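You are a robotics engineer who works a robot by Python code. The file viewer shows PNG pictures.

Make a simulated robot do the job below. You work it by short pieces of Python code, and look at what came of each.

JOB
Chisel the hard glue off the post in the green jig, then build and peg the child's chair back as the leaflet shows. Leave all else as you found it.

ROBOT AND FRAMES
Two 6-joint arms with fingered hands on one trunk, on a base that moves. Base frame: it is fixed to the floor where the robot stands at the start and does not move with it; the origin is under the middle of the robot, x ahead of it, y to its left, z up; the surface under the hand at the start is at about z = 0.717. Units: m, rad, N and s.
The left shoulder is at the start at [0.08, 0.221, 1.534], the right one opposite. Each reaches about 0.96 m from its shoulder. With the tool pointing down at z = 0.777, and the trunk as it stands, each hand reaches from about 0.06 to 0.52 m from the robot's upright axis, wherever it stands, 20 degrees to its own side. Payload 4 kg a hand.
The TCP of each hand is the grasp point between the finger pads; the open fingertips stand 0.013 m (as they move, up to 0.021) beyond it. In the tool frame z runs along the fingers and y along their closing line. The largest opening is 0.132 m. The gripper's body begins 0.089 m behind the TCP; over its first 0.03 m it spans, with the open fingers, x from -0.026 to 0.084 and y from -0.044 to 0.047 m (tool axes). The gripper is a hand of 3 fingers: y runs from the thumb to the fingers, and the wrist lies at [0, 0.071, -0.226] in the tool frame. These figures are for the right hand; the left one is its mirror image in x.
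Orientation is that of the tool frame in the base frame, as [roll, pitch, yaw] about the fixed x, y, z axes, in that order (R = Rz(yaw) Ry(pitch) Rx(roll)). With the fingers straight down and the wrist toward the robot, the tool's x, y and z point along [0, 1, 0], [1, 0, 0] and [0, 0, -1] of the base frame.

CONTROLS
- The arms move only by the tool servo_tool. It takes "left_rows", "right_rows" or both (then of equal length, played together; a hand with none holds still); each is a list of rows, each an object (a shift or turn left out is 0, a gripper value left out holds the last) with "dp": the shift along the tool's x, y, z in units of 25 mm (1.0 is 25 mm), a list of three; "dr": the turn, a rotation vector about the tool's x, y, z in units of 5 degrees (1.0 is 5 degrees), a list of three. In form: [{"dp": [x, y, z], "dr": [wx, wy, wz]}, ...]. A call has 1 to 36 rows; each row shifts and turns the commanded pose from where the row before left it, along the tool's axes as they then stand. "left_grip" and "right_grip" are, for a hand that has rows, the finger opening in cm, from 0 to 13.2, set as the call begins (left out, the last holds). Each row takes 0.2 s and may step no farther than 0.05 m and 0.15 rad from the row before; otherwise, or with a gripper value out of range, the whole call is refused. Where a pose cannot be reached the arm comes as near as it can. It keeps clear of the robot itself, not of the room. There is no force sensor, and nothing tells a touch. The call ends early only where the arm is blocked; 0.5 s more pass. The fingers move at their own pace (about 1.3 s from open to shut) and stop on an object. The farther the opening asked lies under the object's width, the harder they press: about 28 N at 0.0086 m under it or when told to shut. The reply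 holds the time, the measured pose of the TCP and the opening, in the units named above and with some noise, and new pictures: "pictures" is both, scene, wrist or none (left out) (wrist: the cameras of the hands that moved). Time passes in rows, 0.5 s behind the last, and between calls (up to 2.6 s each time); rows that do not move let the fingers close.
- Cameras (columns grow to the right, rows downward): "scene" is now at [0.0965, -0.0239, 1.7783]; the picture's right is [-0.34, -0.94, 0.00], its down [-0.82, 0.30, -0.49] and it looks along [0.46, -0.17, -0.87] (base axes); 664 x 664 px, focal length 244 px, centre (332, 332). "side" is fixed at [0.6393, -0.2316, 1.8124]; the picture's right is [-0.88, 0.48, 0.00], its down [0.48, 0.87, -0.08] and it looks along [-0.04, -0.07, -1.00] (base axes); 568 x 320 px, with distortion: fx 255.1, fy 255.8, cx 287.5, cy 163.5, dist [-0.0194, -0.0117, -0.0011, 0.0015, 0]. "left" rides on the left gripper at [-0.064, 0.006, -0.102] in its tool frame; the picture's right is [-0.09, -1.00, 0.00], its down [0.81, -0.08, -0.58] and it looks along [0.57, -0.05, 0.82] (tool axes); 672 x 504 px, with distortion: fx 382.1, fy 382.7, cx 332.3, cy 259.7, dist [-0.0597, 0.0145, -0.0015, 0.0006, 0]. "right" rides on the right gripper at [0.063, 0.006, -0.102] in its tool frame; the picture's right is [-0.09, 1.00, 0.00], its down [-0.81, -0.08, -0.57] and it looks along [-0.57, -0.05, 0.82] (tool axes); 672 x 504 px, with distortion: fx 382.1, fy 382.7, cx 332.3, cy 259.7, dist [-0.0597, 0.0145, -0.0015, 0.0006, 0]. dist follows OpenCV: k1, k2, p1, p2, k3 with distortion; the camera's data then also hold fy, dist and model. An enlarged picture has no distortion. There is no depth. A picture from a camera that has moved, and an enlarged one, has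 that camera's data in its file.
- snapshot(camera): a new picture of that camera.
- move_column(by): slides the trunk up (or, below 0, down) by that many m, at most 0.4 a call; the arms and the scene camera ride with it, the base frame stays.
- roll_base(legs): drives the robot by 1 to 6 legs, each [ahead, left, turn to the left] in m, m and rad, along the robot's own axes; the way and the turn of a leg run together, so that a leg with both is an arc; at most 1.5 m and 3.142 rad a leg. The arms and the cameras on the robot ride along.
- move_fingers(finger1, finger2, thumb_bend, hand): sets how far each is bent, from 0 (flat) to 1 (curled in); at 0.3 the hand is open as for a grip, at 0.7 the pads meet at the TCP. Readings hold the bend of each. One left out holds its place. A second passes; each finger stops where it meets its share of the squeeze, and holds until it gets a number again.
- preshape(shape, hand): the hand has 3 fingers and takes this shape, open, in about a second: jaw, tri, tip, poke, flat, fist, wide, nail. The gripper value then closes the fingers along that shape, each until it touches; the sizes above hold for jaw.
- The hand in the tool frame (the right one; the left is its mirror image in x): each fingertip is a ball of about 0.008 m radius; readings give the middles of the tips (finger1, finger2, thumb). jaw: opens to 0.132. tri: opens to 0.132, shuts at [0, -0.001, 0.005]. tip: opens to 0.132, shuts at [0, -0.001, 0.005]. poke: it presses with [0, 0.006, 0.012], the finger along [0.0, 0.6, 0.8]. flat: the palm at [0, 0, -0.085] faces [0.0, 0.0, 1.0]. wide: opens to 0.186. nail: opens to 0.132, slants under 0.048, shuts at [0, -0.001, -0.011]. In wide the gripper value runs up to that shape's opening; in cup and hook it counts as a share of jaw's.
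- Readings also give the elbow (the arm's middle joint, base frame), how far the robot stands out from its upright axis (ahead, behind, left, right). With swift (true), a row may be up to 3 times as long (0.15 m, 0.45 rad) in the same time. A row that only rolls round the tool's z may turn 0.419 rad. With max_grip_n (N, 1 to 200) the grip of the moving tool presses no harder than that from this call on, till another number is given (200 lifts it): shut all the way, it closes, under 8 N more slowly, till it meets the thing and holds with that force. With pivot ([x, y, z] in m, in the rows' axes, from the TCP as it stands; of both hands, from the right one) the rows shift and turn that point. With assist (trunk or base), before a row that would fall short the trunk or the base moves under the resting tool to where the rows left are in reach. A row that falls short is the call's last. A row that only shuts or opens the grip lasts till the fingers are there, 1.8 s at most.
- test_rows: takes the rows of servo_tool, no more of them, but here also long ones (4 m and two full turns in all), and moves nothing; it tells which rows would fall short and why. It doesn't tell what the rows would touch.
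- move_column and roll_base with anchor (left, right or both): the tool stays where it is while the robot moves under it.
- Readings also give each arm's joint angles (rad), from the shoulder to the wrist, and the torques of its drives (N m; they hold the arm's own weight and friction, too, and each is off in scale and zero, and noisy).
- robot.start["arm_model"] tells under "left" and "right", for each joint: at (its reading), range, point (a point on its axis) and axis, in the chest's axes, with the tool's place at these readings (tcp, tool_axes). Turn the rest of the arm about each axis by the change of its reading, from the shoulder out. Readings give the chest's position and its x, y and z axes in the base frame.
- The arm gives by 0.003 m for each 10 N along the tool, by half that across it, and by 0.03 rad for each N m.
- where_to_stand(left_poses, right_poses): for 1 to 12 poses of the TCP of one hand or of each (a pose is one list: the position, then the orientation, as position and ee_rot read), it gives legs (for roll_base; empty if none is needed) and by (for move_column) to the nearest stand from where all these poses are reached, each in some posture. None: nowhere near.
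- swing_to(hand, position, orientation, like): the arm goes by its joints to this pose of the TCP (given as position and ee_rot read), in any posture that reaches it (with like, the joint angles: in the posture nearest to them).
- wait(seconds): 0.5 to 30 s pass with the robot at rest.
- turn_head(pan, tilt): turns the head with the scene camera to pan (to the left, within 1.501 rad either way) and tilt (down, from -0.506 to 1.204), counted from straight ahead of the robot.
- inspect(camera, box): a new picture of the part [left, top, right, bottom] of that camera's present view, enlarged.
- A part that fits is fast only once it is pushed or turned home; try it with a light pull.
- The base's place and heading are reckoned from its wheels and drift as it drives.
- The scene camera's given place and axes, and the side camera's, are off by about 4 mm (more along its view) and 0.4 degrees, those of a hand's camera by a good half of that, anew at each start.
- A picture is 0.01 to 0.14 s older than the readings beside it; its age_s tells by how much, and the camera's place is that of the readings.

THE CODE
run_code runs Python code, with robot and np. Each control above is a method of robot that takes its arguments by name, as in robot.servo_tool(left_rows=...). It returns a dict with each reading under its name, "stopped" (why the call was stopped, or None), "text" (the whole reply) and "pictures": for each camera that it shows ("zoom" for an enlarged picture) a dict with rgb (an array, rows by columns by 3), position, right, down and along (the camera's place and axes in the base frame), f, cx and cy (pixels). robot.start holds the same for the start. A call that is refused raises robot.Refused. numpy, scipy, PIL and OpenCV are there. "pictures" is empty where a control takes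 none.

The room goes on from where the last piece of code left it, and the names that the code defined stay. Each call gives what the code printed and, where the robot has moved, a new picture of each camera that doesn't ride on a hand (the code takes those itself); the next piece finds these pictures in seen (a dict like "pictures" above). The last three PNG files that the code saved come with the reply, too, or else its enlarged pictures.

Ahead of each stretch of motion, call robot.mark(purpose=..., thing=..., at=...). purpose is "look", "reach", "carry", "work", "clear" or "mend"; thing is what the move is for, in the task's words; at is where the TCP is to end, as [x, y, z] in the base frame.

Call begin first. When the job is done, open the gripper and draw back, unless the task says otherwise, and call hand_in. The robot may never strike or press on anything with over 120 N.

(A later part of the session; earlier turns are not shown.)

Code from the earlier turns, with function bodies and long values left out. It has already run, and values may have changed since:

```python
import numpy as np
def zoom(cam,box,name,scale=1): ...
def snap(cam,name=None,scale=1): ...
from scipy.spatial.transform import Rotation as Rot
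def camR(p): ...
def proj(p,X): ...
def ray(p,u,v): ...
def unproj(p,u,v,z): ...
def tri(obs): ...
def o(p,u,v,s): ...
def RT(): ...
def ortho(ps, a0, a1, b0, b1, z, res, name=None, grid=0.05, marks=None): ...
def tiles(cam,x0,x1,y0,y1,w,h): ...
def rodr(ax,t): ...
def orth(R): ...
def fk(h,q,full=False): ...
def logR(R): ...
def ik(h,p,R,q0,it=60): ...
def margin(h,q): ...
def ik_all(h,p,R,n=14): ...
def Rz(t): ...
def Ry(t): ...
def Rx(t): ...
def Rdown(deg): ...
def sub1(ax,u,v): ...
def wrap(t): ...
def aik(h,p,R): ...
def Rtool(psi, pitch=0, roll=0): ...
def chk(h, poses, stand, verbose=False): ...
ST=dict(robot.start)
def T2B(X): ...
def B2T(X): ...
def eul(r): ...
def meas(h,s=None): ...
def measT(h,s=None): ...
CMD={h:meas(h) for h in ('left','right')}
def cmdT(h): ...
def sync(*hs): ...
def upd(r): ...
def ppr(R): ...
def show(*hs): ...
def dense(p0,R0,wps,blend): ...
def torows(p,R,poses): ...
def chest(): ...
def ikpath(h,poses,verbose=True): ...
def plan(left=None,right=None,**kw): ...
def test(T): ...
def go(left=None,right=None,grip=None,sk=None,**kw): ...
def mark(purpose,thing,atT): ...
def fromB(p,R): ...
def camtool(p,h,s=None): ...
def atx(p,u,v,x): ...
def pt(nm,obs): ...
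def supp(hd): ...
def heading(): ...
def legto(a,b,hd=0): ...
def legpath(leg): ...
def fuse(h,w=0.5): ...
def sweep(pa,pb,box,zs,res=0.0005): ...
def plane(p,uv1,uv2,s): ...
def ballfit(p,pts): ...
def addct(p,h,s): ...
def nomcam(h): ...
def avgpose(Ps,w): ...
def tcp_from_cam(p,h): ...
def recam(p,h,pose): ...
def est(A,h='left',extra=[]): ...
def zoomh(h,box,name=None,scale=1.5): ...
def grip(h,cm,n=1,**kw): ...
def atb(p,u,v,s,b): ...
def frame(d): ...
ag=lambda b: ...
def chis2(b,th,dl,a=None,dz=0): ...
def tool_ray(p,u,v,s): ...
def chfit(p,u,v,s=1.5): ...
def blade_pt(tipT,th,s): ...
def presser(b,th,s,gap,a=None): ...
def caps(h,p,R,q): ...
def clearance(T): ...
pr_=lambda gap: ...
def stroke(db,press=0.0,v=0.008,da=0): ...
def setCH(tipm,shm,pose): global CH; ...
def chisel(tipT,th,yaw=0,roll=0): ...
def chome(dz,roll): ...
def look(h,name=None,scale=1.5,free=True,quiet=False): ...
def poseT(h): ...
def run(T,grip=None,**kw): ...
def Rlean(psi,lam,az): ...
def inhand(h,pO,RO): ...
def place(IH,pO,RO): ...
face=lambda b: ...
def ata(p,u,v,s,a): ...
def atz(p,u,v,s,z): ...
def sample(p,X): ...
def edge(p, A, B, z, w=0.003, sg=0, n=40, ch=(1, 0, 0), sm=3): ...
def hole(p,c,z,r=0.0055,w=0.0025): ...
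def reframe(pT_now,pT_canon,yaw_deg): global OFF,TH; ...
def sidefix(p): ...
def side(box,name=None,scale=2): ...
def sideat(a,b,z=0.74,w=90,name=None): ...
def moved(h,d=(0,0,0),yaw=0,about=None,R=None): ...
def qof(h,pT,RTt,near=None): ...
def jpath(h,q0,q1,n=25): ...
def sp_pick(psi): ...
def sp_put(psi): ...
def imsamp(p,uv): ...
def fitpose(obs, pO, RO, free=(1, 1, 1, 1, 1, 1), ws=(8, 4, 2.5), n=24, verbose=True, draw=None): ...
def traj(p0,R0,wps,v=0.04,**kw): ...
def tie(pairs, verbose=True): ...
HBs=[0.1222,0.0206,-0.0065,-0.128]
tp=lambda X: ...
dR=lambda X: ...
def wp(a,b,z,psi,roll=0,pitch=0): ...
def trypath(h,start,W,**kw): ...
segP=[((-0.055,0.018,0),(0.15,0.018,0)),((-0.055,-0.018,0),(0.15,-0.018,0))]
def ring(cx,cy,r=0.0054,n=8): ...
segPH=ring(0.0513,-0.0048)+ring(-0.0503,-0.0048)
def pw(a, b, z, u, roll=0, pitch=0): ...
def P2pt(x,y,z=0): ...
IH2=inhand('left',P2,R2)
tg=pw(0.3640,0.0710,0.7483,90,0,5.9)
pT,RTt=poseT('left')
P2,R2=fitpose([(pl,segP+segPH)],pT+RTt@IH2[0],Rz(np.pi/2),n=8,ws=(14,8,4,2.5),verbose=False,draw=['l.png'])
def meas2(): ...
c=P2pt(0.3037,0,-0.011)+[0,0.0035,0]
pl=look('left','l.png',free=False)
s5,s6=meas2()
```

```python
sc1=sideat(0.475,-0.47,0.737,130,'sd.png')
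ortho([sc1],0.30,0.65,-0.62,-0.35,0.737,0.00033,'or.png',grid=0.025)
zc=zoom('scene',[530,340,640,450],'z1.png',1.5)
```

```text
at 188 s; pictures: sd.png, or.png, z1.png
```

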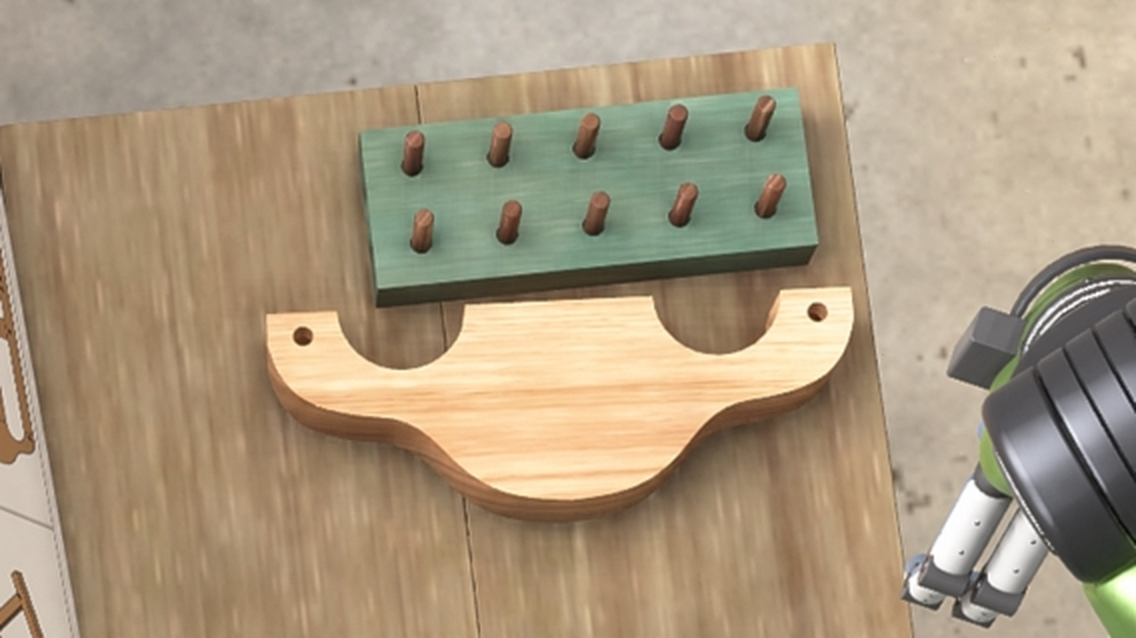

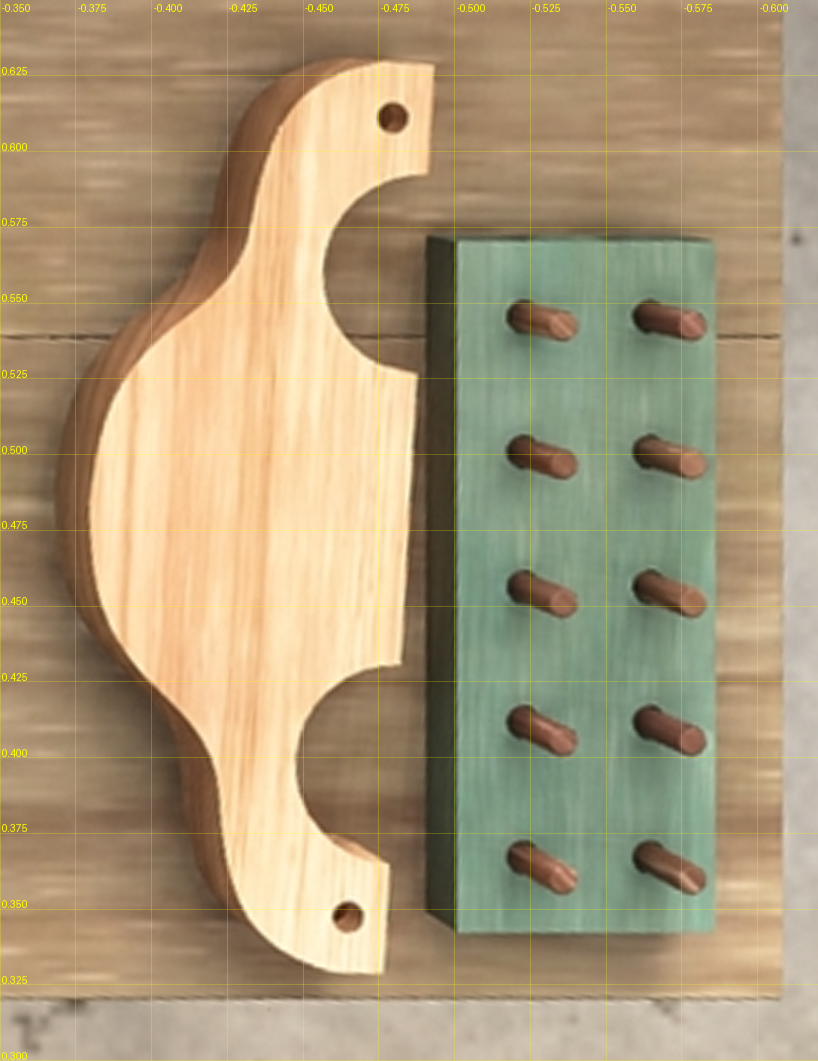

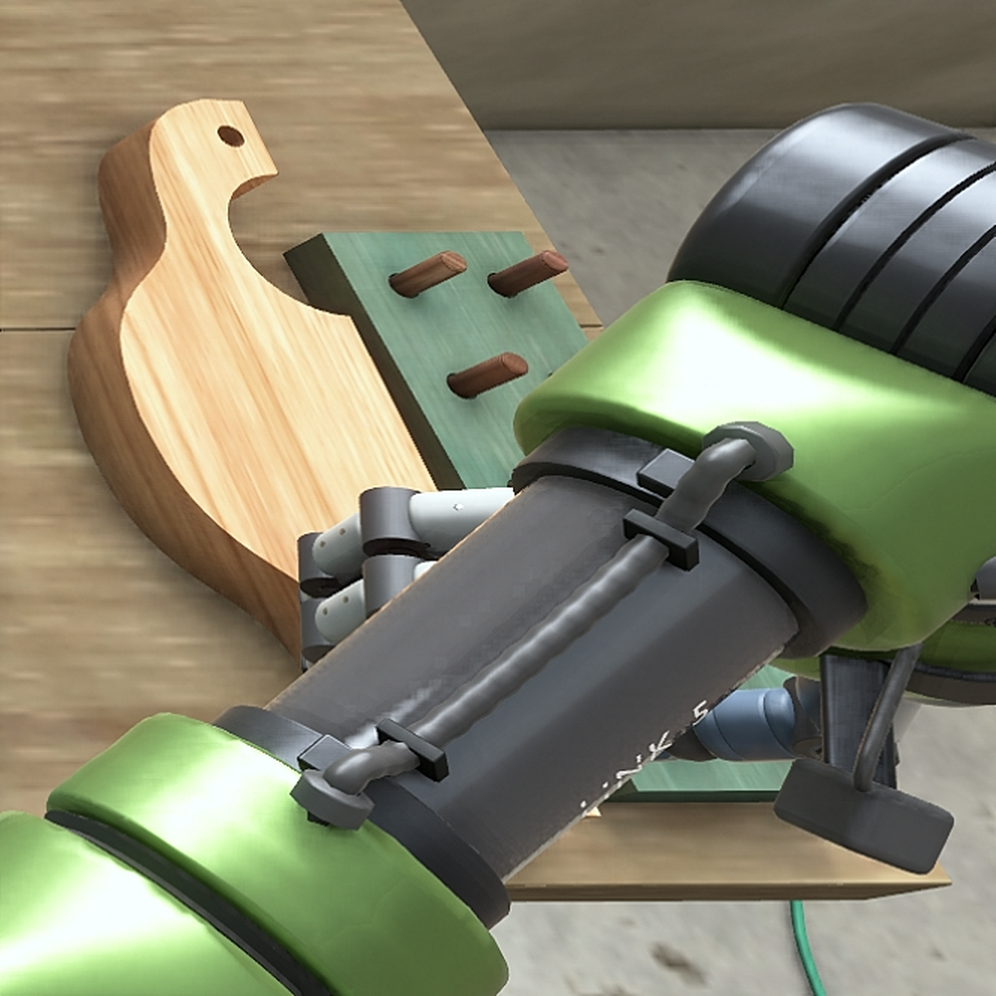

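```python
cpick=[([0.4815,-0.432,0.735],Rtool(87)),([0.4815,-0.432,0.79],Rtool(87))]
cput=[([0.5255,0.447,0.79],Rtool(90)),([0.5255,0.447,0.747],Rtool(90)),([0.5255,0.42,0.76],Rtool(90,0,13))]
print(Rtool(90,0,13)@[0,-1,0])
for hd in (-40,-30,-20,-10,0):
  a0=0.362-supp(hd)
  print(hd,'pick',[(b0,[round(float(chk('left',cpick,(a0,b0,hd,z))[0]),2) for z in (1.30,1.357)]) for b0 in (-0.12,-0.08,-0.04,0.0,0.04)])
for hd in (-20,-10,0,10):
  a0=0.362-supp(hd)
  print(hd,'put',[(b0,[round(float(chk('left',cput,(a0,b0,hd,z))[0]),2) for z in (1.30,1.357,1.42)]) for b0 in (0.15,0.2,0.25,0.3,0.35)])
PEGS=[(a,b) for a in (0.363,0.408,0.453,0.498,0.543) for b in (-0.529,-0.571)]
HOLES=[(0.652,b) for b in HBs]+[(0.3982,b) for b in HBs]+[(0.6573,0.3747),(0.3938,0.3747)]
def best(h,P,z,S,psis):
    m=[chk(h,[([*P,z],Rtool(ps)),([*P,z+0.05],Rtool(ps))],S) for ps in psis]
    v=[x[0] if (x[0]>0 and x[1][0][5]<0) else -1 for x in m]; i=int(np.argmax(v)); return v[i],psis[i]
for hd in (-20,0,20):
  a0=0.362-supp(hd)
  for b0 in (0.0,0.08,0.16,0.24):
    for z in (1.30,1.357):
        S=(a0,b0,hd,z)
        print(hd,b0,z,'pegs',' '.join('%4.2f'%best('right',P,0.745,S,[45,90,135])[0] for P in (PEGS[0],PEGS[1],PEGS[8],PEGS[9])),'| holes',' '.join('%4.2f'%best('right',P,0.775,S,list(range(60,240,15)))[0] for P in HOLES))
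```

```text
[-0.     -0.9744  0.225 ]
-40 pick [(-0.12, [0.44, 0.51]), (-0.08, [0.41, 0.48]), (-0.04, [0.39, 0.45]), (0.0, [0.38, 0.44]), (0.04, [0.37, 0.32])]
-30 pick [(-0.12, [0.46, 0.52]), (-0.08, [0.43, 0.5]), (-0.04, [0.42, 0.48]), (0.0, [0.41, 0.3]), (0.04, [0.3, -1.0])]
-20 pick [(-0.12, [0.47, 0.54]), (-0.08, [0.46, 0.53]), (-0.04, [0.45, 0.32]), (0.0, [0.32, -1.0]), (0.04, [-1.0, -1.0])]
-10 pick [(-0.12, [0.5, 0.57]), (-0.08, [0.48, 0.37]), (-0.04, [0.38, -0.02]), (0.0, [-0.05, -1.0]), (0.04, [-1.0, -1.0])]
0 pick [(-0.12, [0.52, 0.46]), (-0.08, [0.47, 0.17]), (-0.04, [0.17, -1.0]), (0.0, [-1.0, -1.0]), (0.04, [-1.0, -1.0])]
-20 put [(0.15, [-0.2, -0.08, 0.05]), (0.2, [-0.12, 0.0, 0.14]), (0.25, [-0.03, 0.1, 0.24]), (0.3, [0.07, 0.2, 0.34]), (0.35, [0.18, 0.31, 0.45])]
-10 put [(0.15, [-0.15, -0.03, 0.11]), (0.2, [-0.07, 0.06, 0.2]), (0.25, [0.02, 0.15, 0.29]), (0.3, [0.12, 0.25, 0.39]), (0.35, [0.22, 0.35, 0.49])]
0 put [(0.15, [-0.11, 0.01, 0.15]), (0.2, [-0.03, 0.09, 0.24]), (0.25, [0.06, 0.19, 0.33]), (0.3, [0.15, 0.28, 0.42]), (0.35, [0.24, 0.37, 0.52])]
10 put [(0.15, [-0.04, 0.08, 0.22]), (0.2, [0.03, 0.15, 0.29]), (0.25, [0.1, 0.23, 0.37]), (0.3, [0.18, 0.3, 0.45]), (0.35, [0.26, 0.38, 0.53])]
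-20 0.0 1.3 pegs 0.51 0.56 0.51 0.58 | holes 0.35 0.62 0.61 0.62 0.45 0.49 0.47 0.36 -1.00 0.28
-20 0.0 1.357 pegs 0.65 0.70 0.64 0.54 | holes 0.11 0.43 0.51 0.68 0.57 0.61 0.56 0.49 -1.00 -1.00
-20 0.08 1.3 pegs 0.57 0.53 0.64 0.50 | holes 0.57 0.61 0.62 0.57 0.47 0.41 0.37 0.32 -1.00 0.43
-20 0.08 1.357 pegs 0.65 0.60 0.42 0.21 | holes 0.43 0.56 0.61 0.69 0.62 0.54 0.50 0.46 -1.00 0.44
-20 0.16 1.3 pegs 0.50 0.47 0.32 -1.00 | holes 0.61 0.60 0.55 0.60 0.41 0.34 0.32 0.33 -1.00 0.48
-20 0.16 1.357 pegs 0.57 0.54 -1.00 -1.00 | holes 0.59 0.67 0.65 0.68 0.55 0.48 0.45 0.47 -1.00 0.48
-20 0.24 1.3 pegs 0.45 0.45 -1.00 -1.00 | holes 0.63 0.57 0.60 0.59 0.36 0.32 0.30 0.36 0.25 0.47
-20 0.24 1.357 pegs 0.50 0.22 -1.00 -1.00 | holes 0.67 0.70 0.71 0.61 0.50 0.45 0.44 0.49 -1.00 0.55
0 0.0 1.3 pegs 0.41 0.38 0.50 0.56 | holes 0.55 0.53 0.54 0.49 0.43 0.30 0.24 0.14 -1.00 0.55
0 0.0 1.357 pegs 0.52 0.44 0.64 0.69 | holes 0.66 0.67 0.65 0.64 0.58 0.43 0.38 0.28 -1.00 0.45
0 0.08 1.3 pegs 0.33 0.33 0.61 0.62 | holes 0.53 0.48 0.46 0.45 0.34 0.19 0.18 0.11 0.27 0.57
0 0.08 1.357 pegs 0.40 0.45 0.74 0.70 | holes 0.66 0.58 0.60 0.58 0.48 0.33 0.32 0.26 -1.00 0.59
0 0.16 1.3 pegs 0.38 0.43 0.60 0.58 | holes 0.52 0.50 0.52 0.52 0.22 0.14 0.11 0.11 0.58 0.49
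0 0.16 1.357 pegs 0.50 0.56 0.60 0.40 | holes 0.59 0.64 0.59 0.59 0.36 0.29 0.26 0.26 0.45 0.56
0 0.24 1.3 pegs 0.50 0.50 0.43 0.10 | holes 0.49 0.46 0.48 0.50 0.13 0.10 0.12 0.18 0.56 0.42
0 0.24 1.357 pegs 0.52 0.26 0.11 -1.00 | holes 0.63 0.60 0.63 0.64 0.28 0.25 0.27 0.32 0.64 0.57
20 0.0 1.3 pegs 0.30 0.31 0.56 0.61 | holes 0.50 0.51 0.52 0.50 0.37 0.20 0.17 0.06 0.15 0.60
20 0.0 1.357 pegs 0.40 0.44 0.70 0.68 | holes 0.61 0.65 0.59 0.59 0.50 0.35 0.31 0.22 -1.00 0.72
20 0.08 1.3 pegs 0.35 0.37 0.57 0.54 | holes 0.50 0.44 0.46 0.47 0.23 0.12 0.09 0.06 0.52 0.53
20 0.08 1.357 pegs 0.42 0.37 0.65 0.61 | holes 0.64 0.58 0.61 0.61 0.37 0.27 0.23 0.22 0.38 0.65
20 0.16 1.3 pegs 0.34 0.31 0.52 0.51 | holes 0.46 0.50 0.44 0.44 0.14 0.08 0.06 0.09 0.62 0.50
20 0.16 1.357 pegs 0.34 0.31 0.54 0.29 | holes 0.56 0.57 0.56 0.58 0.28 0.22 0.21 0.24 0.68 0.59
20 0.24 1.3 pegs 0.29 0.27 0.32 -1.00 | holes 0.49 0.48 0.51 0.51 0.07 0.06 0.09 0.19 0.52 0.39
20 0.24 1.357 pegs 0.29 0.18 -1.00 -1.00 | holes 0.62 0.63 0.58 0.58 0.23 0.21 0.24 0.33 0.61 0.52
at 188 s; pictures: none, as the robot has not moved
```

```python
pL,RL=cmdT('left')
S3=(0.070,-0.07,-20)
leg=legto(*S3); print(leg,legpath(leg))
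cT=B2T(ST['chest position']); db=S3[1]-cT[1]
mark('clear','second post',pL+[-0.003,0,0.04])
T=plan(left=[(pL+[-0.004,0,0.012],RL),(pL+[-0.004,0,0.04],RL)],v=0.02,blend=0.006); T['left']=[CMD['left']]+list(T['left'])
run(T,grip={'left':5.0})
mark('reach','crest',[0.4815,-0.432,0.735])
go(left=[([0.4815,-0.432-db,0.795],Rtool(87))],grip={'left':11.6})
s5,s6=meas2()
print(hole(s6,(0.3984,-0.0065),0.7485,w=0.004),hole(s6,(0.3984,-0.128),0.7485,w=0.004),hole(s5,(0.393,0.375),0.7385,w=0.004))
r=upd(robot.roll_base(legs=[leg])); print(r['text'][:100]); sync(); show()
pl=look('left','l.png')
```

```text
[0.1715140985411899, -0.4524927430983835, -0.00029364887523586347] [0.351, 0.351, 0.352, 0.353, 0.353, 0.354, 0.355, 0.355, 0.356, 0.357, 0.357]
(array([ 0.398 , -0.0065]), 0.00534, 48) (array([ 0.3978, -0.1281]), 0.00543, 48) (array([0.3937, 0.3748]), 0.0058, 45)
t: 196.3
left_position: [0.2687, -0.5865, 0.7941]
left_ee_rot: [3.137, -0.001, 2.674]
left_width: 0.
left T [ 0.4859 -0.4349  0.7941] [87.06  0.06 -0.26] w 0.1161 dev mm [0. 0. 0.] deg [0. 0. 0.] q [-0.71  0.45  1.19  0.4  -1.06  2.48]
right T [ 0.3444 -0.7886  0.8974] [64.77  0.11 -0.21] w 0.0545 dev mm [0. 0. 0.] deg [0. 0. 0.] q [ 0.59  0.42  1.55 -0.6  -1.58 -2.2 ]
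 t 196.3 chestT [ 0.0751 -0.0746  1.3572] hd -20.15
  left at [ 0.4851 -0.4353  0.7943] [87.03  0.08 -0.24] dev mm [-0.8 -0.4  0.2] deg [-0.02  0.02 -0.03] tq [-0.05 12.25 10.21  0.22  0.21  0.15] w 0.1161
at 196 s; pictures: scene, side, sd.png, sd2.png, l.png
```

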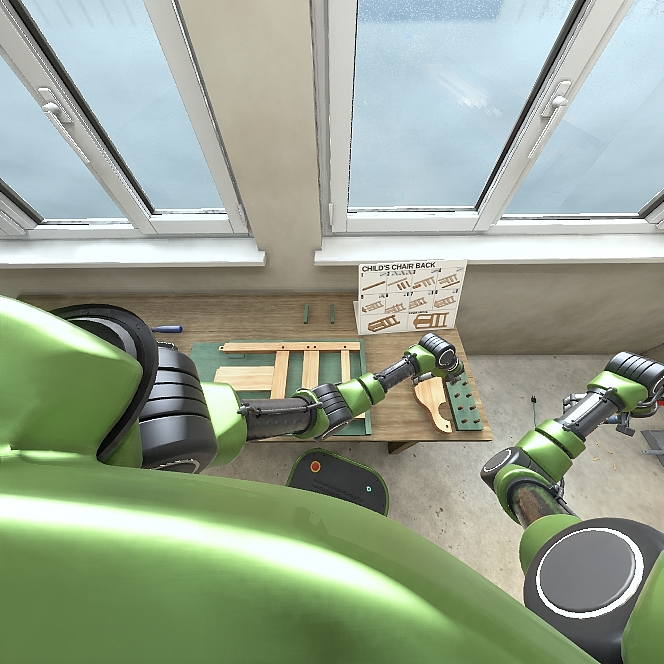

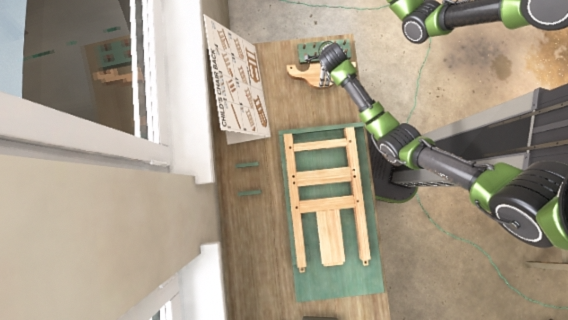

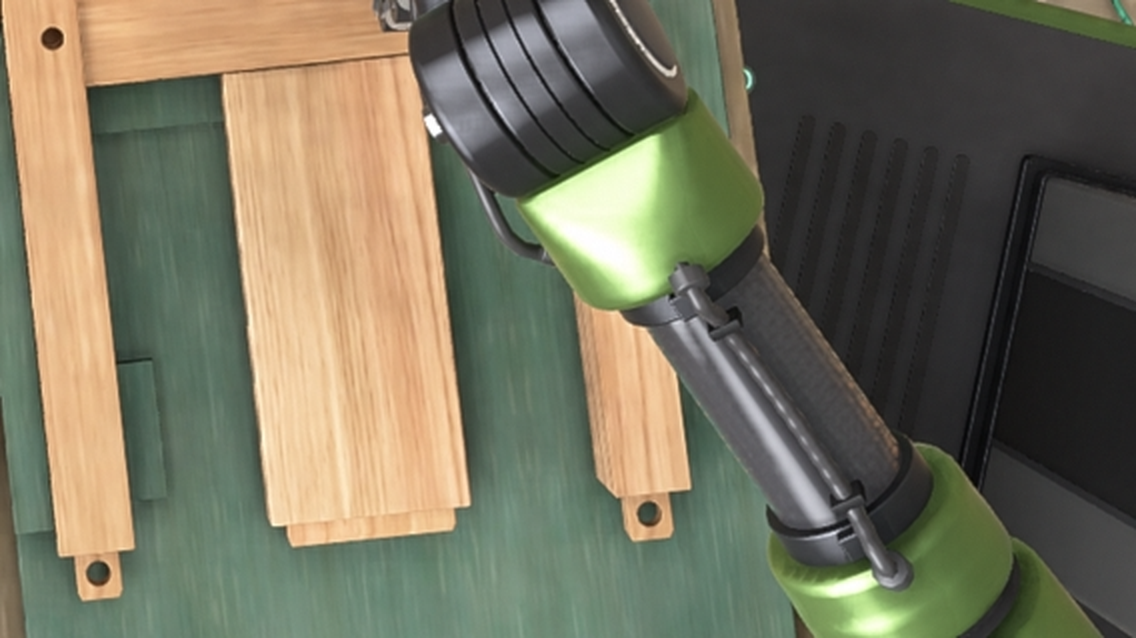

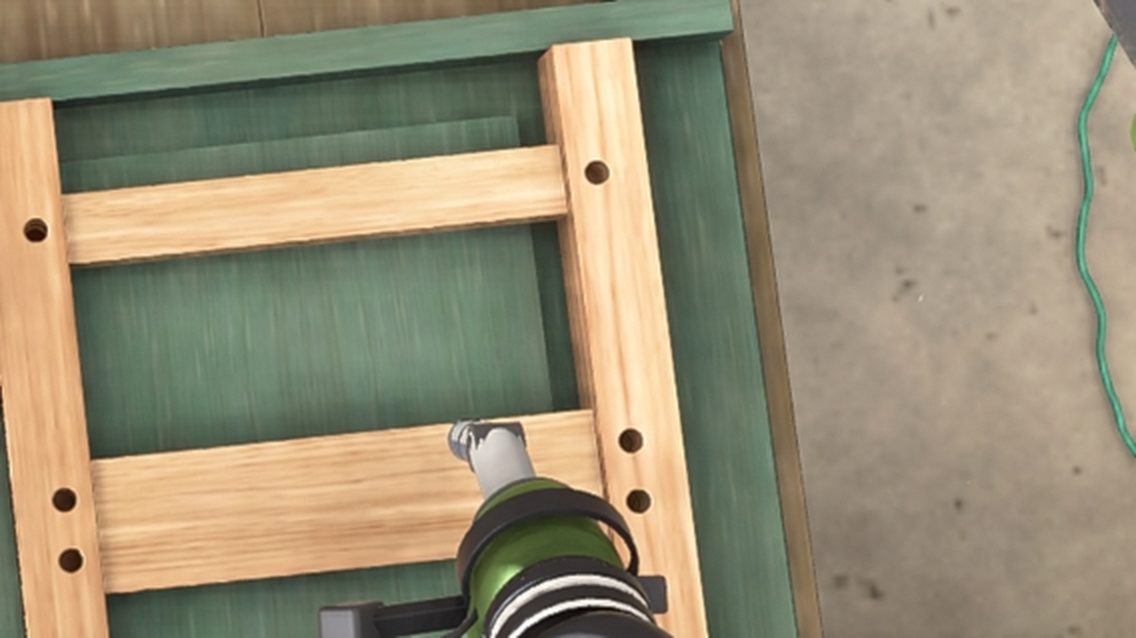

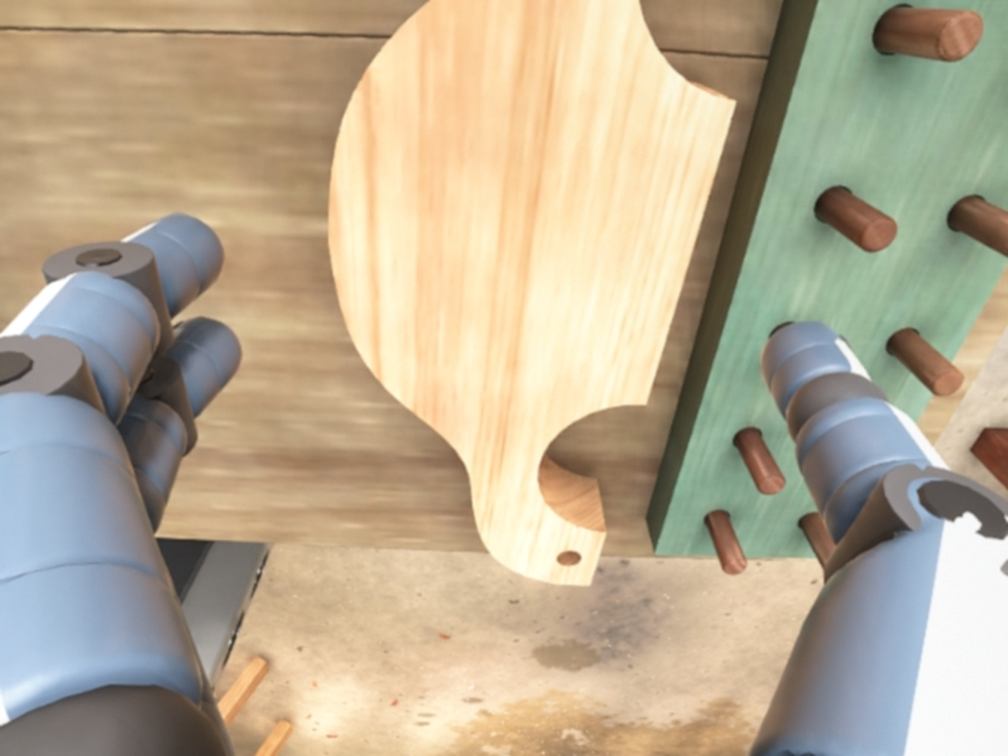

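```python
plc=pl
for z in (0.735,0.737):
    c1=atz(pl,736,101,1.5,z); c2=atz(pl,646,405,1.5,z); print(z,'seat corners',c1,c2,'len',np.linalg.norm(c1-c2),'hole',hole(pl,atz(pl,569,558,1.5,z),z)[0])
ortho([pl],0.31,0.58,-0.60,-0.36,0.7365,0.0003,'or.png',grid=0.02)
print('seat',edge(pl,atz(pl,730,121,1.5,0.7365)[:2],atz(pl,650,391,1.5,0.7365)[:2],0.7365,w=0.002))
print('stand top edge',atz(pl,818,0,1.5,0.7255),atz(pl,655,553,1.5,0.7255),'bottom',atz(pl,783,0,1.5,0.7055),atz(pl,647,517,1.5,0.7055))
zp=zoomh('left',[520,0,672,180],'z1.png')
# canonical crest from the overhead picture taken before
print('side: holes',hole(sc1,(0.611,-0.4795),0.7365),hole(sc1,(0.3475,-0.465),0.7365),edge(sc1,(0.435,-0.4828),(0.522,-0.4875),0.7365,w=0.002))
```

```text
0.735 seat corners [ 0.5257 -0.4938  0.735 ] [ 0.4283 -0.4886  0.735 ] len 0.09746993358563251 hole [ 0.3446 -0.4709]
0.737 seat corners [ 0.5259 -0.4931  0.737 ] [ 0.4298 -0.4879  0.737 ] len 0.09625725266856432 hole [ 0.347  -0.4704]
seat (array([ 0.5211, -0.493 ]), array([ 0.4354, -0.4883]), 176.83, 40)
stand top edge [ 0.5489 -0.5121  0.7255] [ 0.3378 -0.5124  0.7255] bottom [ 0.5486 -0.5115  0.7055] [ 0.3399 -0.5124  0.7055]
side: holes (array([ 0.611 , -0.4798]), 0.00497, 46) (array([ 0.3471, -0.4651]), 0.00505, 48) (array([ 0.435 , -0.4829]), array([ 0.522 , -0.4875]), -3.05, 40)
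at 196 s; pictures: or.png, z1.png
```

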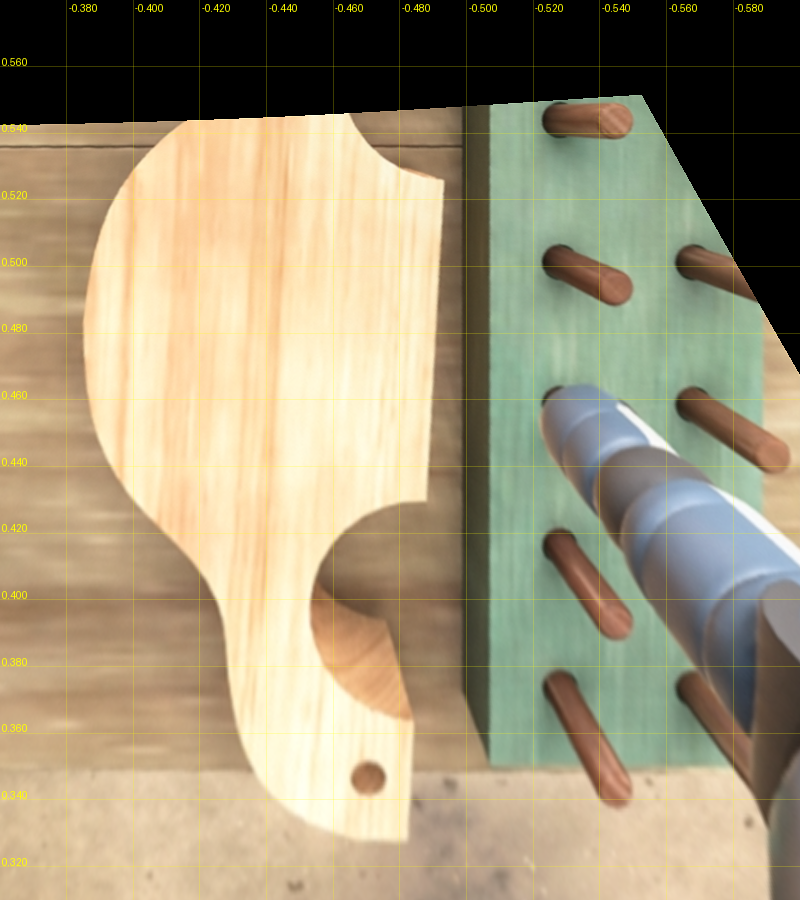

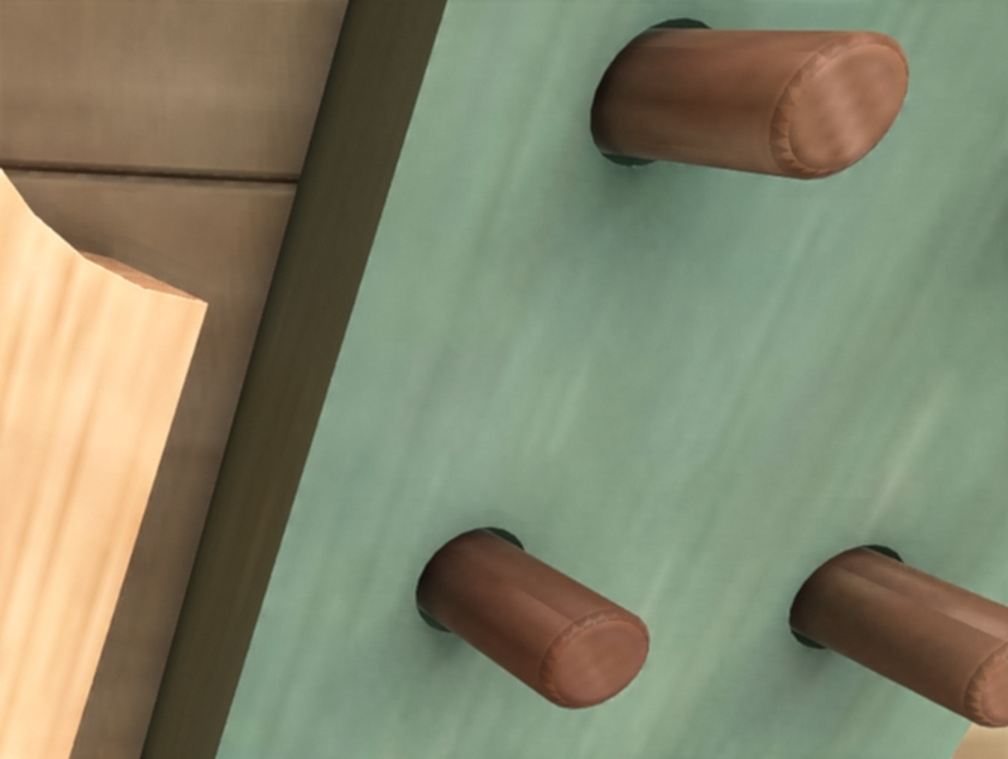

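```python
for hc,tc in (((655,92),(843,105)),((471,580),(597,661))):
    H=atz(zp,*hc,1.5,0.7255); print('hole',H,hole(zp,H,0.7255,r=0.0055,w=0.002),'top',atb(zp,*tc,1.5,H[1]))
print('dia',np.linalg.norm(atz(zp,862,33,1.5,0.7505)-atz(zp,815,178,1.5,0.7505)))
print(ST['left_fingertips'])
yaw=-3.15; u=Rz(np.radians(yaw))
seat=np.array([0.4777,-0.4906,0])
# thumb ball centre 0.0665 from the TCP when open; its face 1.2 mm off the seat
ty=-ST['left_fingertips'][2][1]
pC=seat+u@[0,ty-0.0095-0.0012,0]; pC[2]=0.7350; print(pC,'finger gap',(pC-seat)@u[:,1]+np.mean([t[1] for t in ST['left_fingertips'][:2]])-0.0083-0.1055)
RC=Rtool(90+yaw)
go(left=[(pC+[0,0,0.02],RC),(pC+[0,0,0.0135],RC)],v=0.02)
pl=look('left','l.png')
e=edge(pl,(0.50,-0.4918),(0.435,-0.4883),0.7365,w=0.002); print(e)
pT,RTt=poseT('left'); th=pT+RTt@np.array(ST['left_fingertips'][2]); print('thumb',th,'from seat',(th[:2]-e[0])@u[:2,1])
print('stand',edge(pl,(0.53,-0.512),(0.49,-0.512),0.7255,w=0.002))
```

```text
hole [ 0.5439 -0.5345  0.7255] (array([ 0.5437, -0.5344]), 0.00564, 30) top [ 0.5439 -0.5345  0.7513]
hole [ 0.4982 -0.5348  0.7255] (array([ 0.4981, -0.5347]), 0.00586, 34) top [ 0.4981 -0.5348  0.7511]
dia 0.009902673808549109
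[[-0.0124, 0.0656, 0.0044], [0.0121, 0.0658, 0.0053], [0.0003, -0.0674, 0.0045]]
[ 0.4808 -0.434   0.735 ] finger gap 0.00860000000000001
  left at [ 0.4814 -0.4338  0.7485] [86.94  0.06 -0.19] dev mm [ 0.6  0.2 -0. ] deg [0.19 0.05 0.09] tq [-0.71 13.24  9.98  0.16  0.22  0.16] w 0.1161
(array([ 0.5001, -0.4908]), array([ 0.4351, -0.487 ]), 176.68, 40)
thumb [ 0.4773 -0.5011  0.7439] from seat -0.011566543103981643
stand (array([ 0.53  , -0.5112]), array([ 0.49  , -0.5111]), 179.83, 40)
at 198 s; pictures: scene, side, l.png
```

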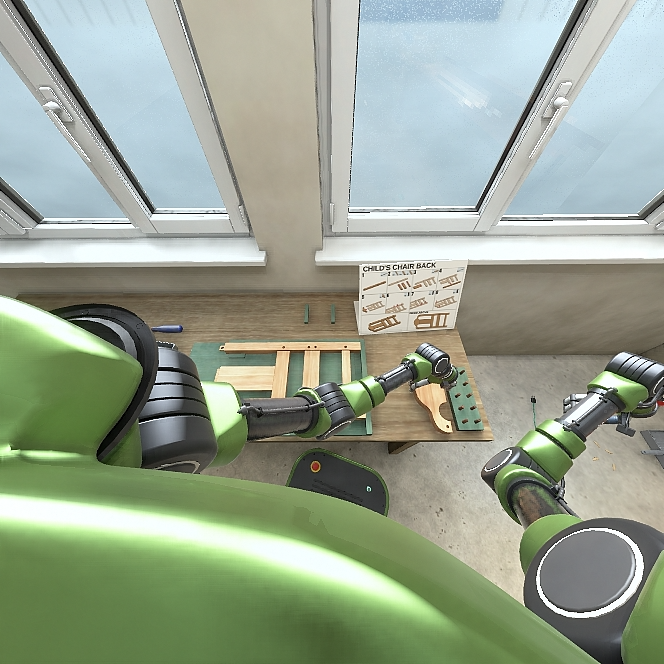

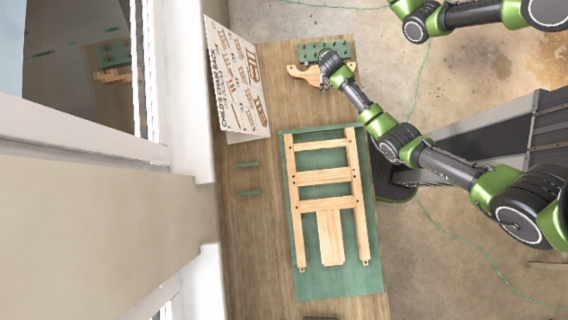

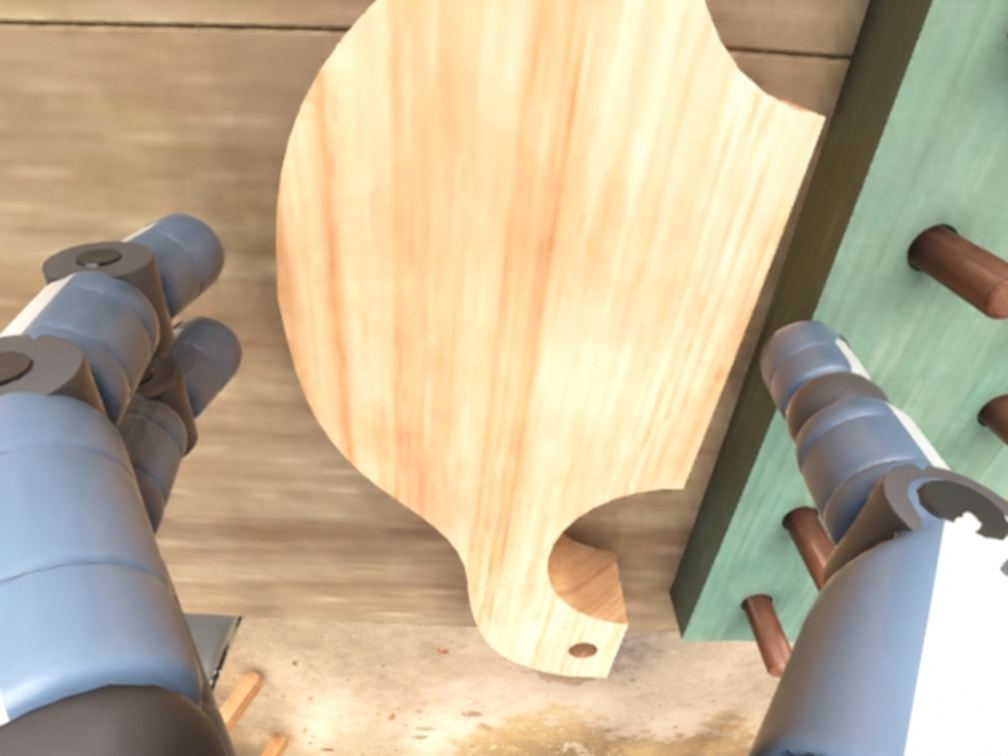

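```python
go(left=[moved('left',(0,0.0005,-0.0135))],v=0.008)
pl0=look('left','l0.png')
grip('left',9.2,n=3)
pl=look('left','l.png',free=False); print(ST['left_fingertips'])
e=edge(pl,(0.52,-0.490),(0.49,-0.488),0.7365,w=0.005); print(e); print(edge(pl,(0.46,-0.486),(0.435,-0.485),0.7365,w=0.005))
print('stand',edge(pl,(0.53,-0.5112),(0.50,-0.5112),0.7255,w=0.002))
```

```text
left at [ 0.4817 -0.4347  0.7343] [86.95  0.06 -0.17] dev mm [ 0.5 -1.4 -0.7] deg [0.05 0.02 0.05] tq [-0.44 13.82  9.66  0.26  0.33  0.13] w 0.1161
  left at [ 0.4819 -0.4349  0.7348] [86.98  0.09 -0.34] dev mm [ 0.4 -0.7  0.2] deg [0.19 0.03 0.05] tq [ 0.74 13.58  9.4   0.01  0.23  0.05] w 0.1013
[[-0.012, 0.0581, 0.0059], [0.0116, 0.0571, 0.0063], [0.0004, -0.0569, 0.0037]]
(array([ 0.52  , -0.4894]), array([ 0.49  , -0.4877]), 176.72, 40)
(array([ 0.46 , -0.486]), array([ 0.435 , -0.4846]), 176.78, 40)
stand (array([ 0.53  , -0.5128]), array([ 0.5   , -0.5127]), 179.86, 40)
at 201 s; pictures: scene, side, l0.png, l.png
```

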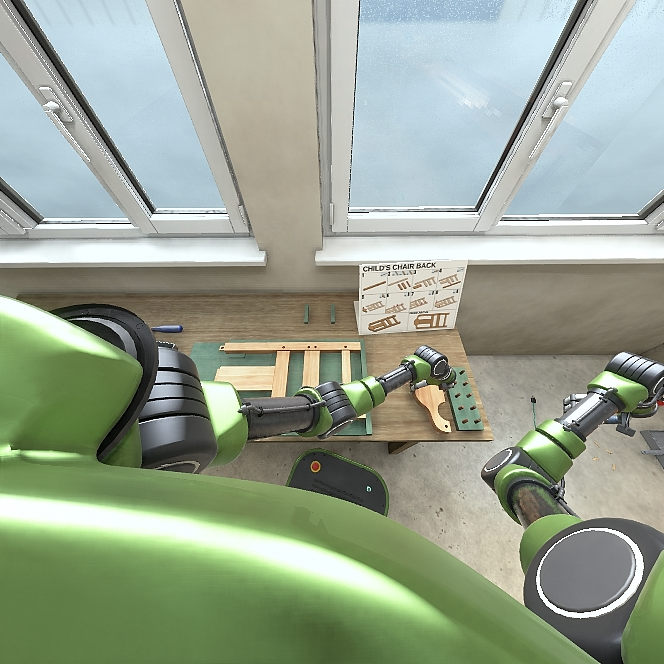

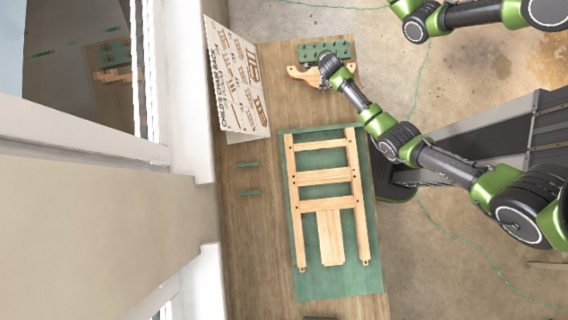

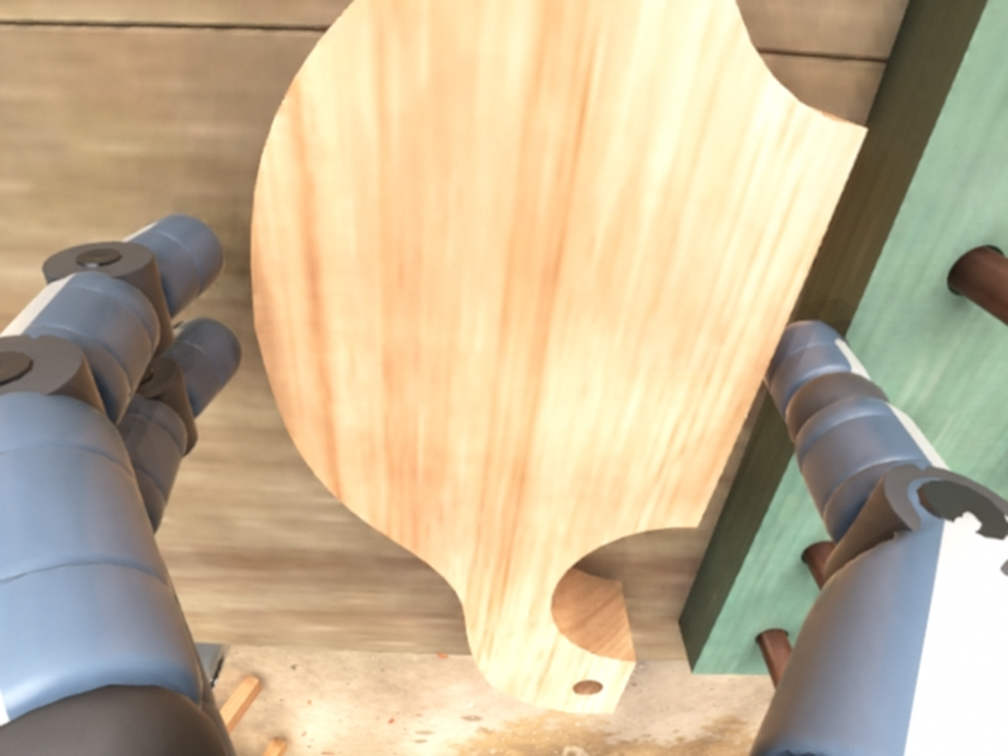

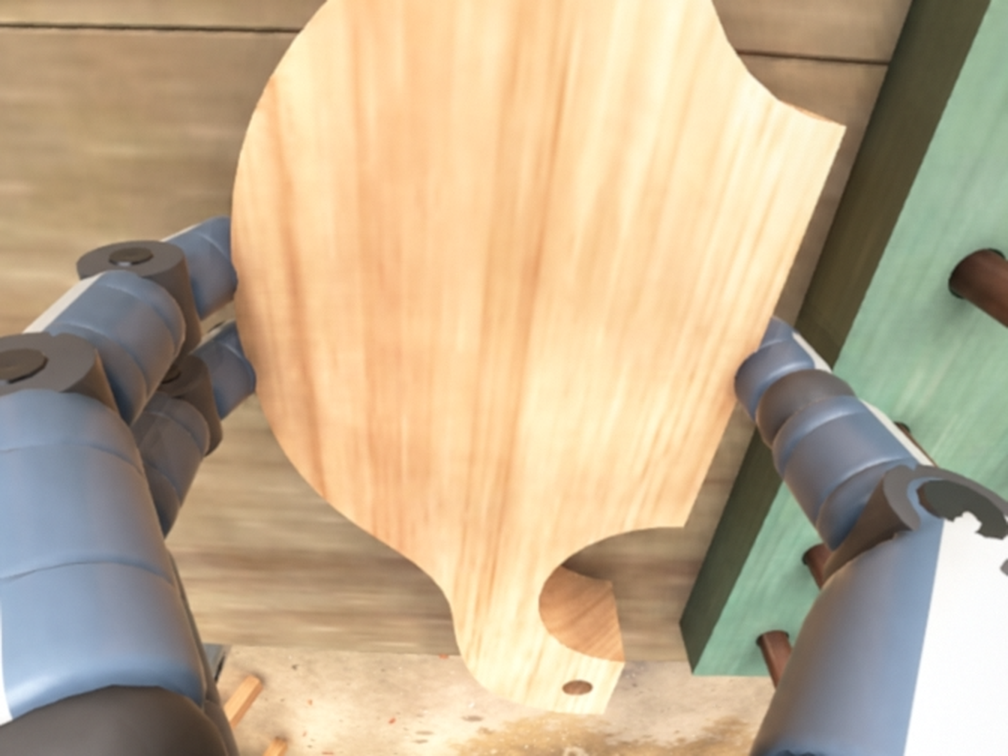

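```python
def rel(p,R,S):
    pc,Rc=chest(); Rs=Rz(np.radians(S[2])); return pc+Rc@(Rs.T@(np.array(p)-[S[0],S[1],S[3]])),Rc@Rs.T@R
def tst(h,poses,S):
    P=[rel(p,R,S) for p,R in poses]; tx=robot.test_rows(**{h+'_rows':torows(*CMD[h],P)})['text']
    return 'ok' if tx.startswith('every row') else tx[:260].replace('\n',' ')
for S in ((0.108,0.18,0,1.357),(0.108,0.18,0,1.40),(0.09,0.18,10,1.357),(0.09,0.18,-10,1.357)):
    print(S,'put %.2f'%chk('left',cput,S)[0])
    for P,z in [(p,0.748) for p in (PEGS[0],PEGS[9])]+[(p,0.775) for p in HOLES[4:]]:
        m,ps=best('right',P,z,S,[45,90,135] if z<0.76 else list(range(60,240,15)))
        print('  ',P,'%.2f'%m,ps,tst('right',[([0.45,-0.25,0.82],Rtool(110)),([*P,z+0.04],Rtool(ps)),([*P,z],Rtool(ps))],S))
```

```text
(0.108, 0.18, 0, 1.357) put 0.06
   (0.363, -0.529) 0.52 45 ok
   (0.543, -0.571) 0.26 90 ok
   (0.3982, 0.1222) 0.33 165 right hand would fall short: row 2 (row 2: the arm would meet the robot's body; short by 0.302 m and 0.768 rad; another posture of the arm reaches the last pose; with assist the robot looks for a place from which the rows are in reach) right fingertips at the 
   (0.3982, 0.0206) 0.27 135 ok
   (0.3982, -0.0065) 0.28 120 ok
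   (0.3982, -0.128) 0.30 90 ok
   (0.6573, 0.3747) 0.45 195 right hand would fall short: row 2, 3 (row 2: the arm would meet the other arm; short by 0.403 m and 0.908 rad; the last pose is in reach with the trunk moved by -0.2 m; with assist the robot looks for a place from which the rows are in reach) right fingertips
   (0.3938, 0.3747) 0.57 195 right hand would fall short: row 2, 3 (row 2: the arm would meet the other arm; short by 0.268 m and 0.646 rad; the last pose is in reach with the trunk moved by 0.05 m; with assist the robot looks for a place from which the rows are in reach) right fingertips
(0.108, 0.18, 0, 1.4) put 0.16
   (0.363, -0.529) 0.62 45 ok
   (0.543, -0.571) -1.00 45 right hand would fall short: row 2, 3 (row 2: the arm is stretched; short by 0.016 m and 0.052 rad; the last pose is in reach with the trunk moved by -0.2 m; with assist the robot looks for a place from which the rows are in reach) right fingertips at the last
   (0.3982, 0.1222) 0.45 165 right hand would fall short: row 2, 3 (row 2: the arm would meet the robot's body; short by 0.307 m and 0.785 rad; another posture of the arm reaches the last pose; with assist the robot looks for a place from which the rows are in reach) right fingertips at t
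   (0.3982, 0.0206) 0.39 135 right hand would fall short: row 2, 3 (row 2: the arm would meet the robot's body; short by 0.208 m and 0.332 rad; another posture of the arm reaches the last pose; with assist the robot looks for a place from which the rows are in reach) right fingertips at t
   (0.3982, -0.0065) 0.37 120 right hand would fall short: row 2 (row 2: the arm would meet the robot's body; short by 0.179 m and 0.122 rad; another posture of the arm reaches the last pose; with assist the robot looks for a place from which the rows are in reach) right fingertips at the 
   (0.3982, -0.128) 0.39 90 ok
   (0.6573, 0.3747) 0.32 195 right hand would fall short: row 2, 3 (row 2: the arm would meet the other arm; short by 0.399 m and 0.908 rad; the last pose is in reach with the trunk moved by -0.25 m; with assist the robot looks for a place from which the rows are in reach) right fingertip
   (0.3938, 0.3747) 0.64 195 right hand would fall short: row 2, 3 (row 2: the arm would meet the other arm; short by 0.267 m and 0.628 rad; the last pose is in reach with the trunk moved by 0.05 m; with assist the robot looks for a place from which the rows are in reach) right fingertips
(0.09, 0.18, 10, 1.357) put 0.12
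   (0.363, -0.529) 0.55 45 ok
   (0.543, -0.571) 0.24 90 ok
   (0.3982, 0.1222) 0.31 150 right hand would fall short: row 2, 3 (row 2: the arm would meet the robot's body; short by 0.308 m and 0.576 rad; another posture of the arm reaches the last pose; with assist the robot looks for a place from which the rows are in reach) right fingertips at t
   (0.3982, 0.0206) 0.23 135 right hand would fall short: row 2, 3 (row 2: the arm would meet the robot's body; short by 0.211 m and 0.332 rad; another posture of the arm reaches the last pose; with assist the robot looks for a place from which the rows are in reach) right fingertips at t
   (0.3982, -0.0065) 0.24 120 right hand would fall short: row 2, 3 (row 2: the arm would meet the robot's body; short by 0.182 m and 0.122 rad; another posture of the arm reaches the last pose; with assist the robot looks for a place from which the rows are in reach) right fingertips at t
   (0.3982, -0.128) 0.27 90 right hand would fall short: row 2, 3 (row 2: the arm would meet the robot's body; short by 0.062 m and 0.175 rad; the last pose is in reach with the trunk moved by 0.2 m; with assist the robot looks for a place from which the rows are in reach) right fingerti
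   (0.6573, 0.3747) 0.61 180 right hand would fall short: row 2, 3 (row 2: the arm would meet the other arm; short by 0.332 m and 0.611 rad; the last pose is in reach with the trunk moved by -0.2 m; with assist the robot looks for a place from which the rows are in reach) right fingertips
   (0.3938, 0.3747) 0.55 210 right hand would fall short: row 2, 3 (row 2: the arm would meet the robot's body; short by 0.559 m and 1.571 rad; the last pose is in reach with the trunk moved by 0.1 m; with assist the robot looks for a place from which the rows are in reach) right fingerti
(0.09, 0.18, -10, 1.357) put 0.02
   (0.363, -0.529) 0.47 45 ok
   (0.543, -0.571) -1.00 45 right hand would fall short: row 2, 3 (row 2: the arm is stretched; short by 0.023 m and 0.07 rad; the last pose is in reach with the trunk moved by -0.1 m; with assist the robot looks for a place from which the rows are in reach) right fingertips at the last 
   (0.3982, 0.1222) 0.43 165 right hand would fall short: row 2, 3 (row 2: the arm would meet the other arm; short by 0.109 m and 0.279 rad; the last pose is in reach with the trunk moved by 0.1 m; with assist the robot looks for a place from which the rows are in reach) right fingertips 
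   (0.3982, 0.0206) 0.38 135 ok
   (0.3982, -0.0065) 0.35 135 ok
   (0.3982, -0.128) 0.38 105 ok
   (0.6573, 0.3747) 0.09 195 right hand would fall short: row 2, 3 (row 2: the arm would meet the other arm; short by 0.511 m and 1.152 rad; the last pose is in reach with the trunk moved by -0.35 m; with assist the robot looks for a place from which the rows are in reach) right fingertip
   (0.3938, 0.3747) 0.57 195 right hand would fall short: row 2, 3 (row 2: the arm would meet the other arm; short by 0.382 m and 0.908 rad; the last pose is in reach with the trunk moved by 0.05 m; with assist the robot looks for a place from which the rows are in reach) right fingertips
at 201 s; pictures: scene, side
```

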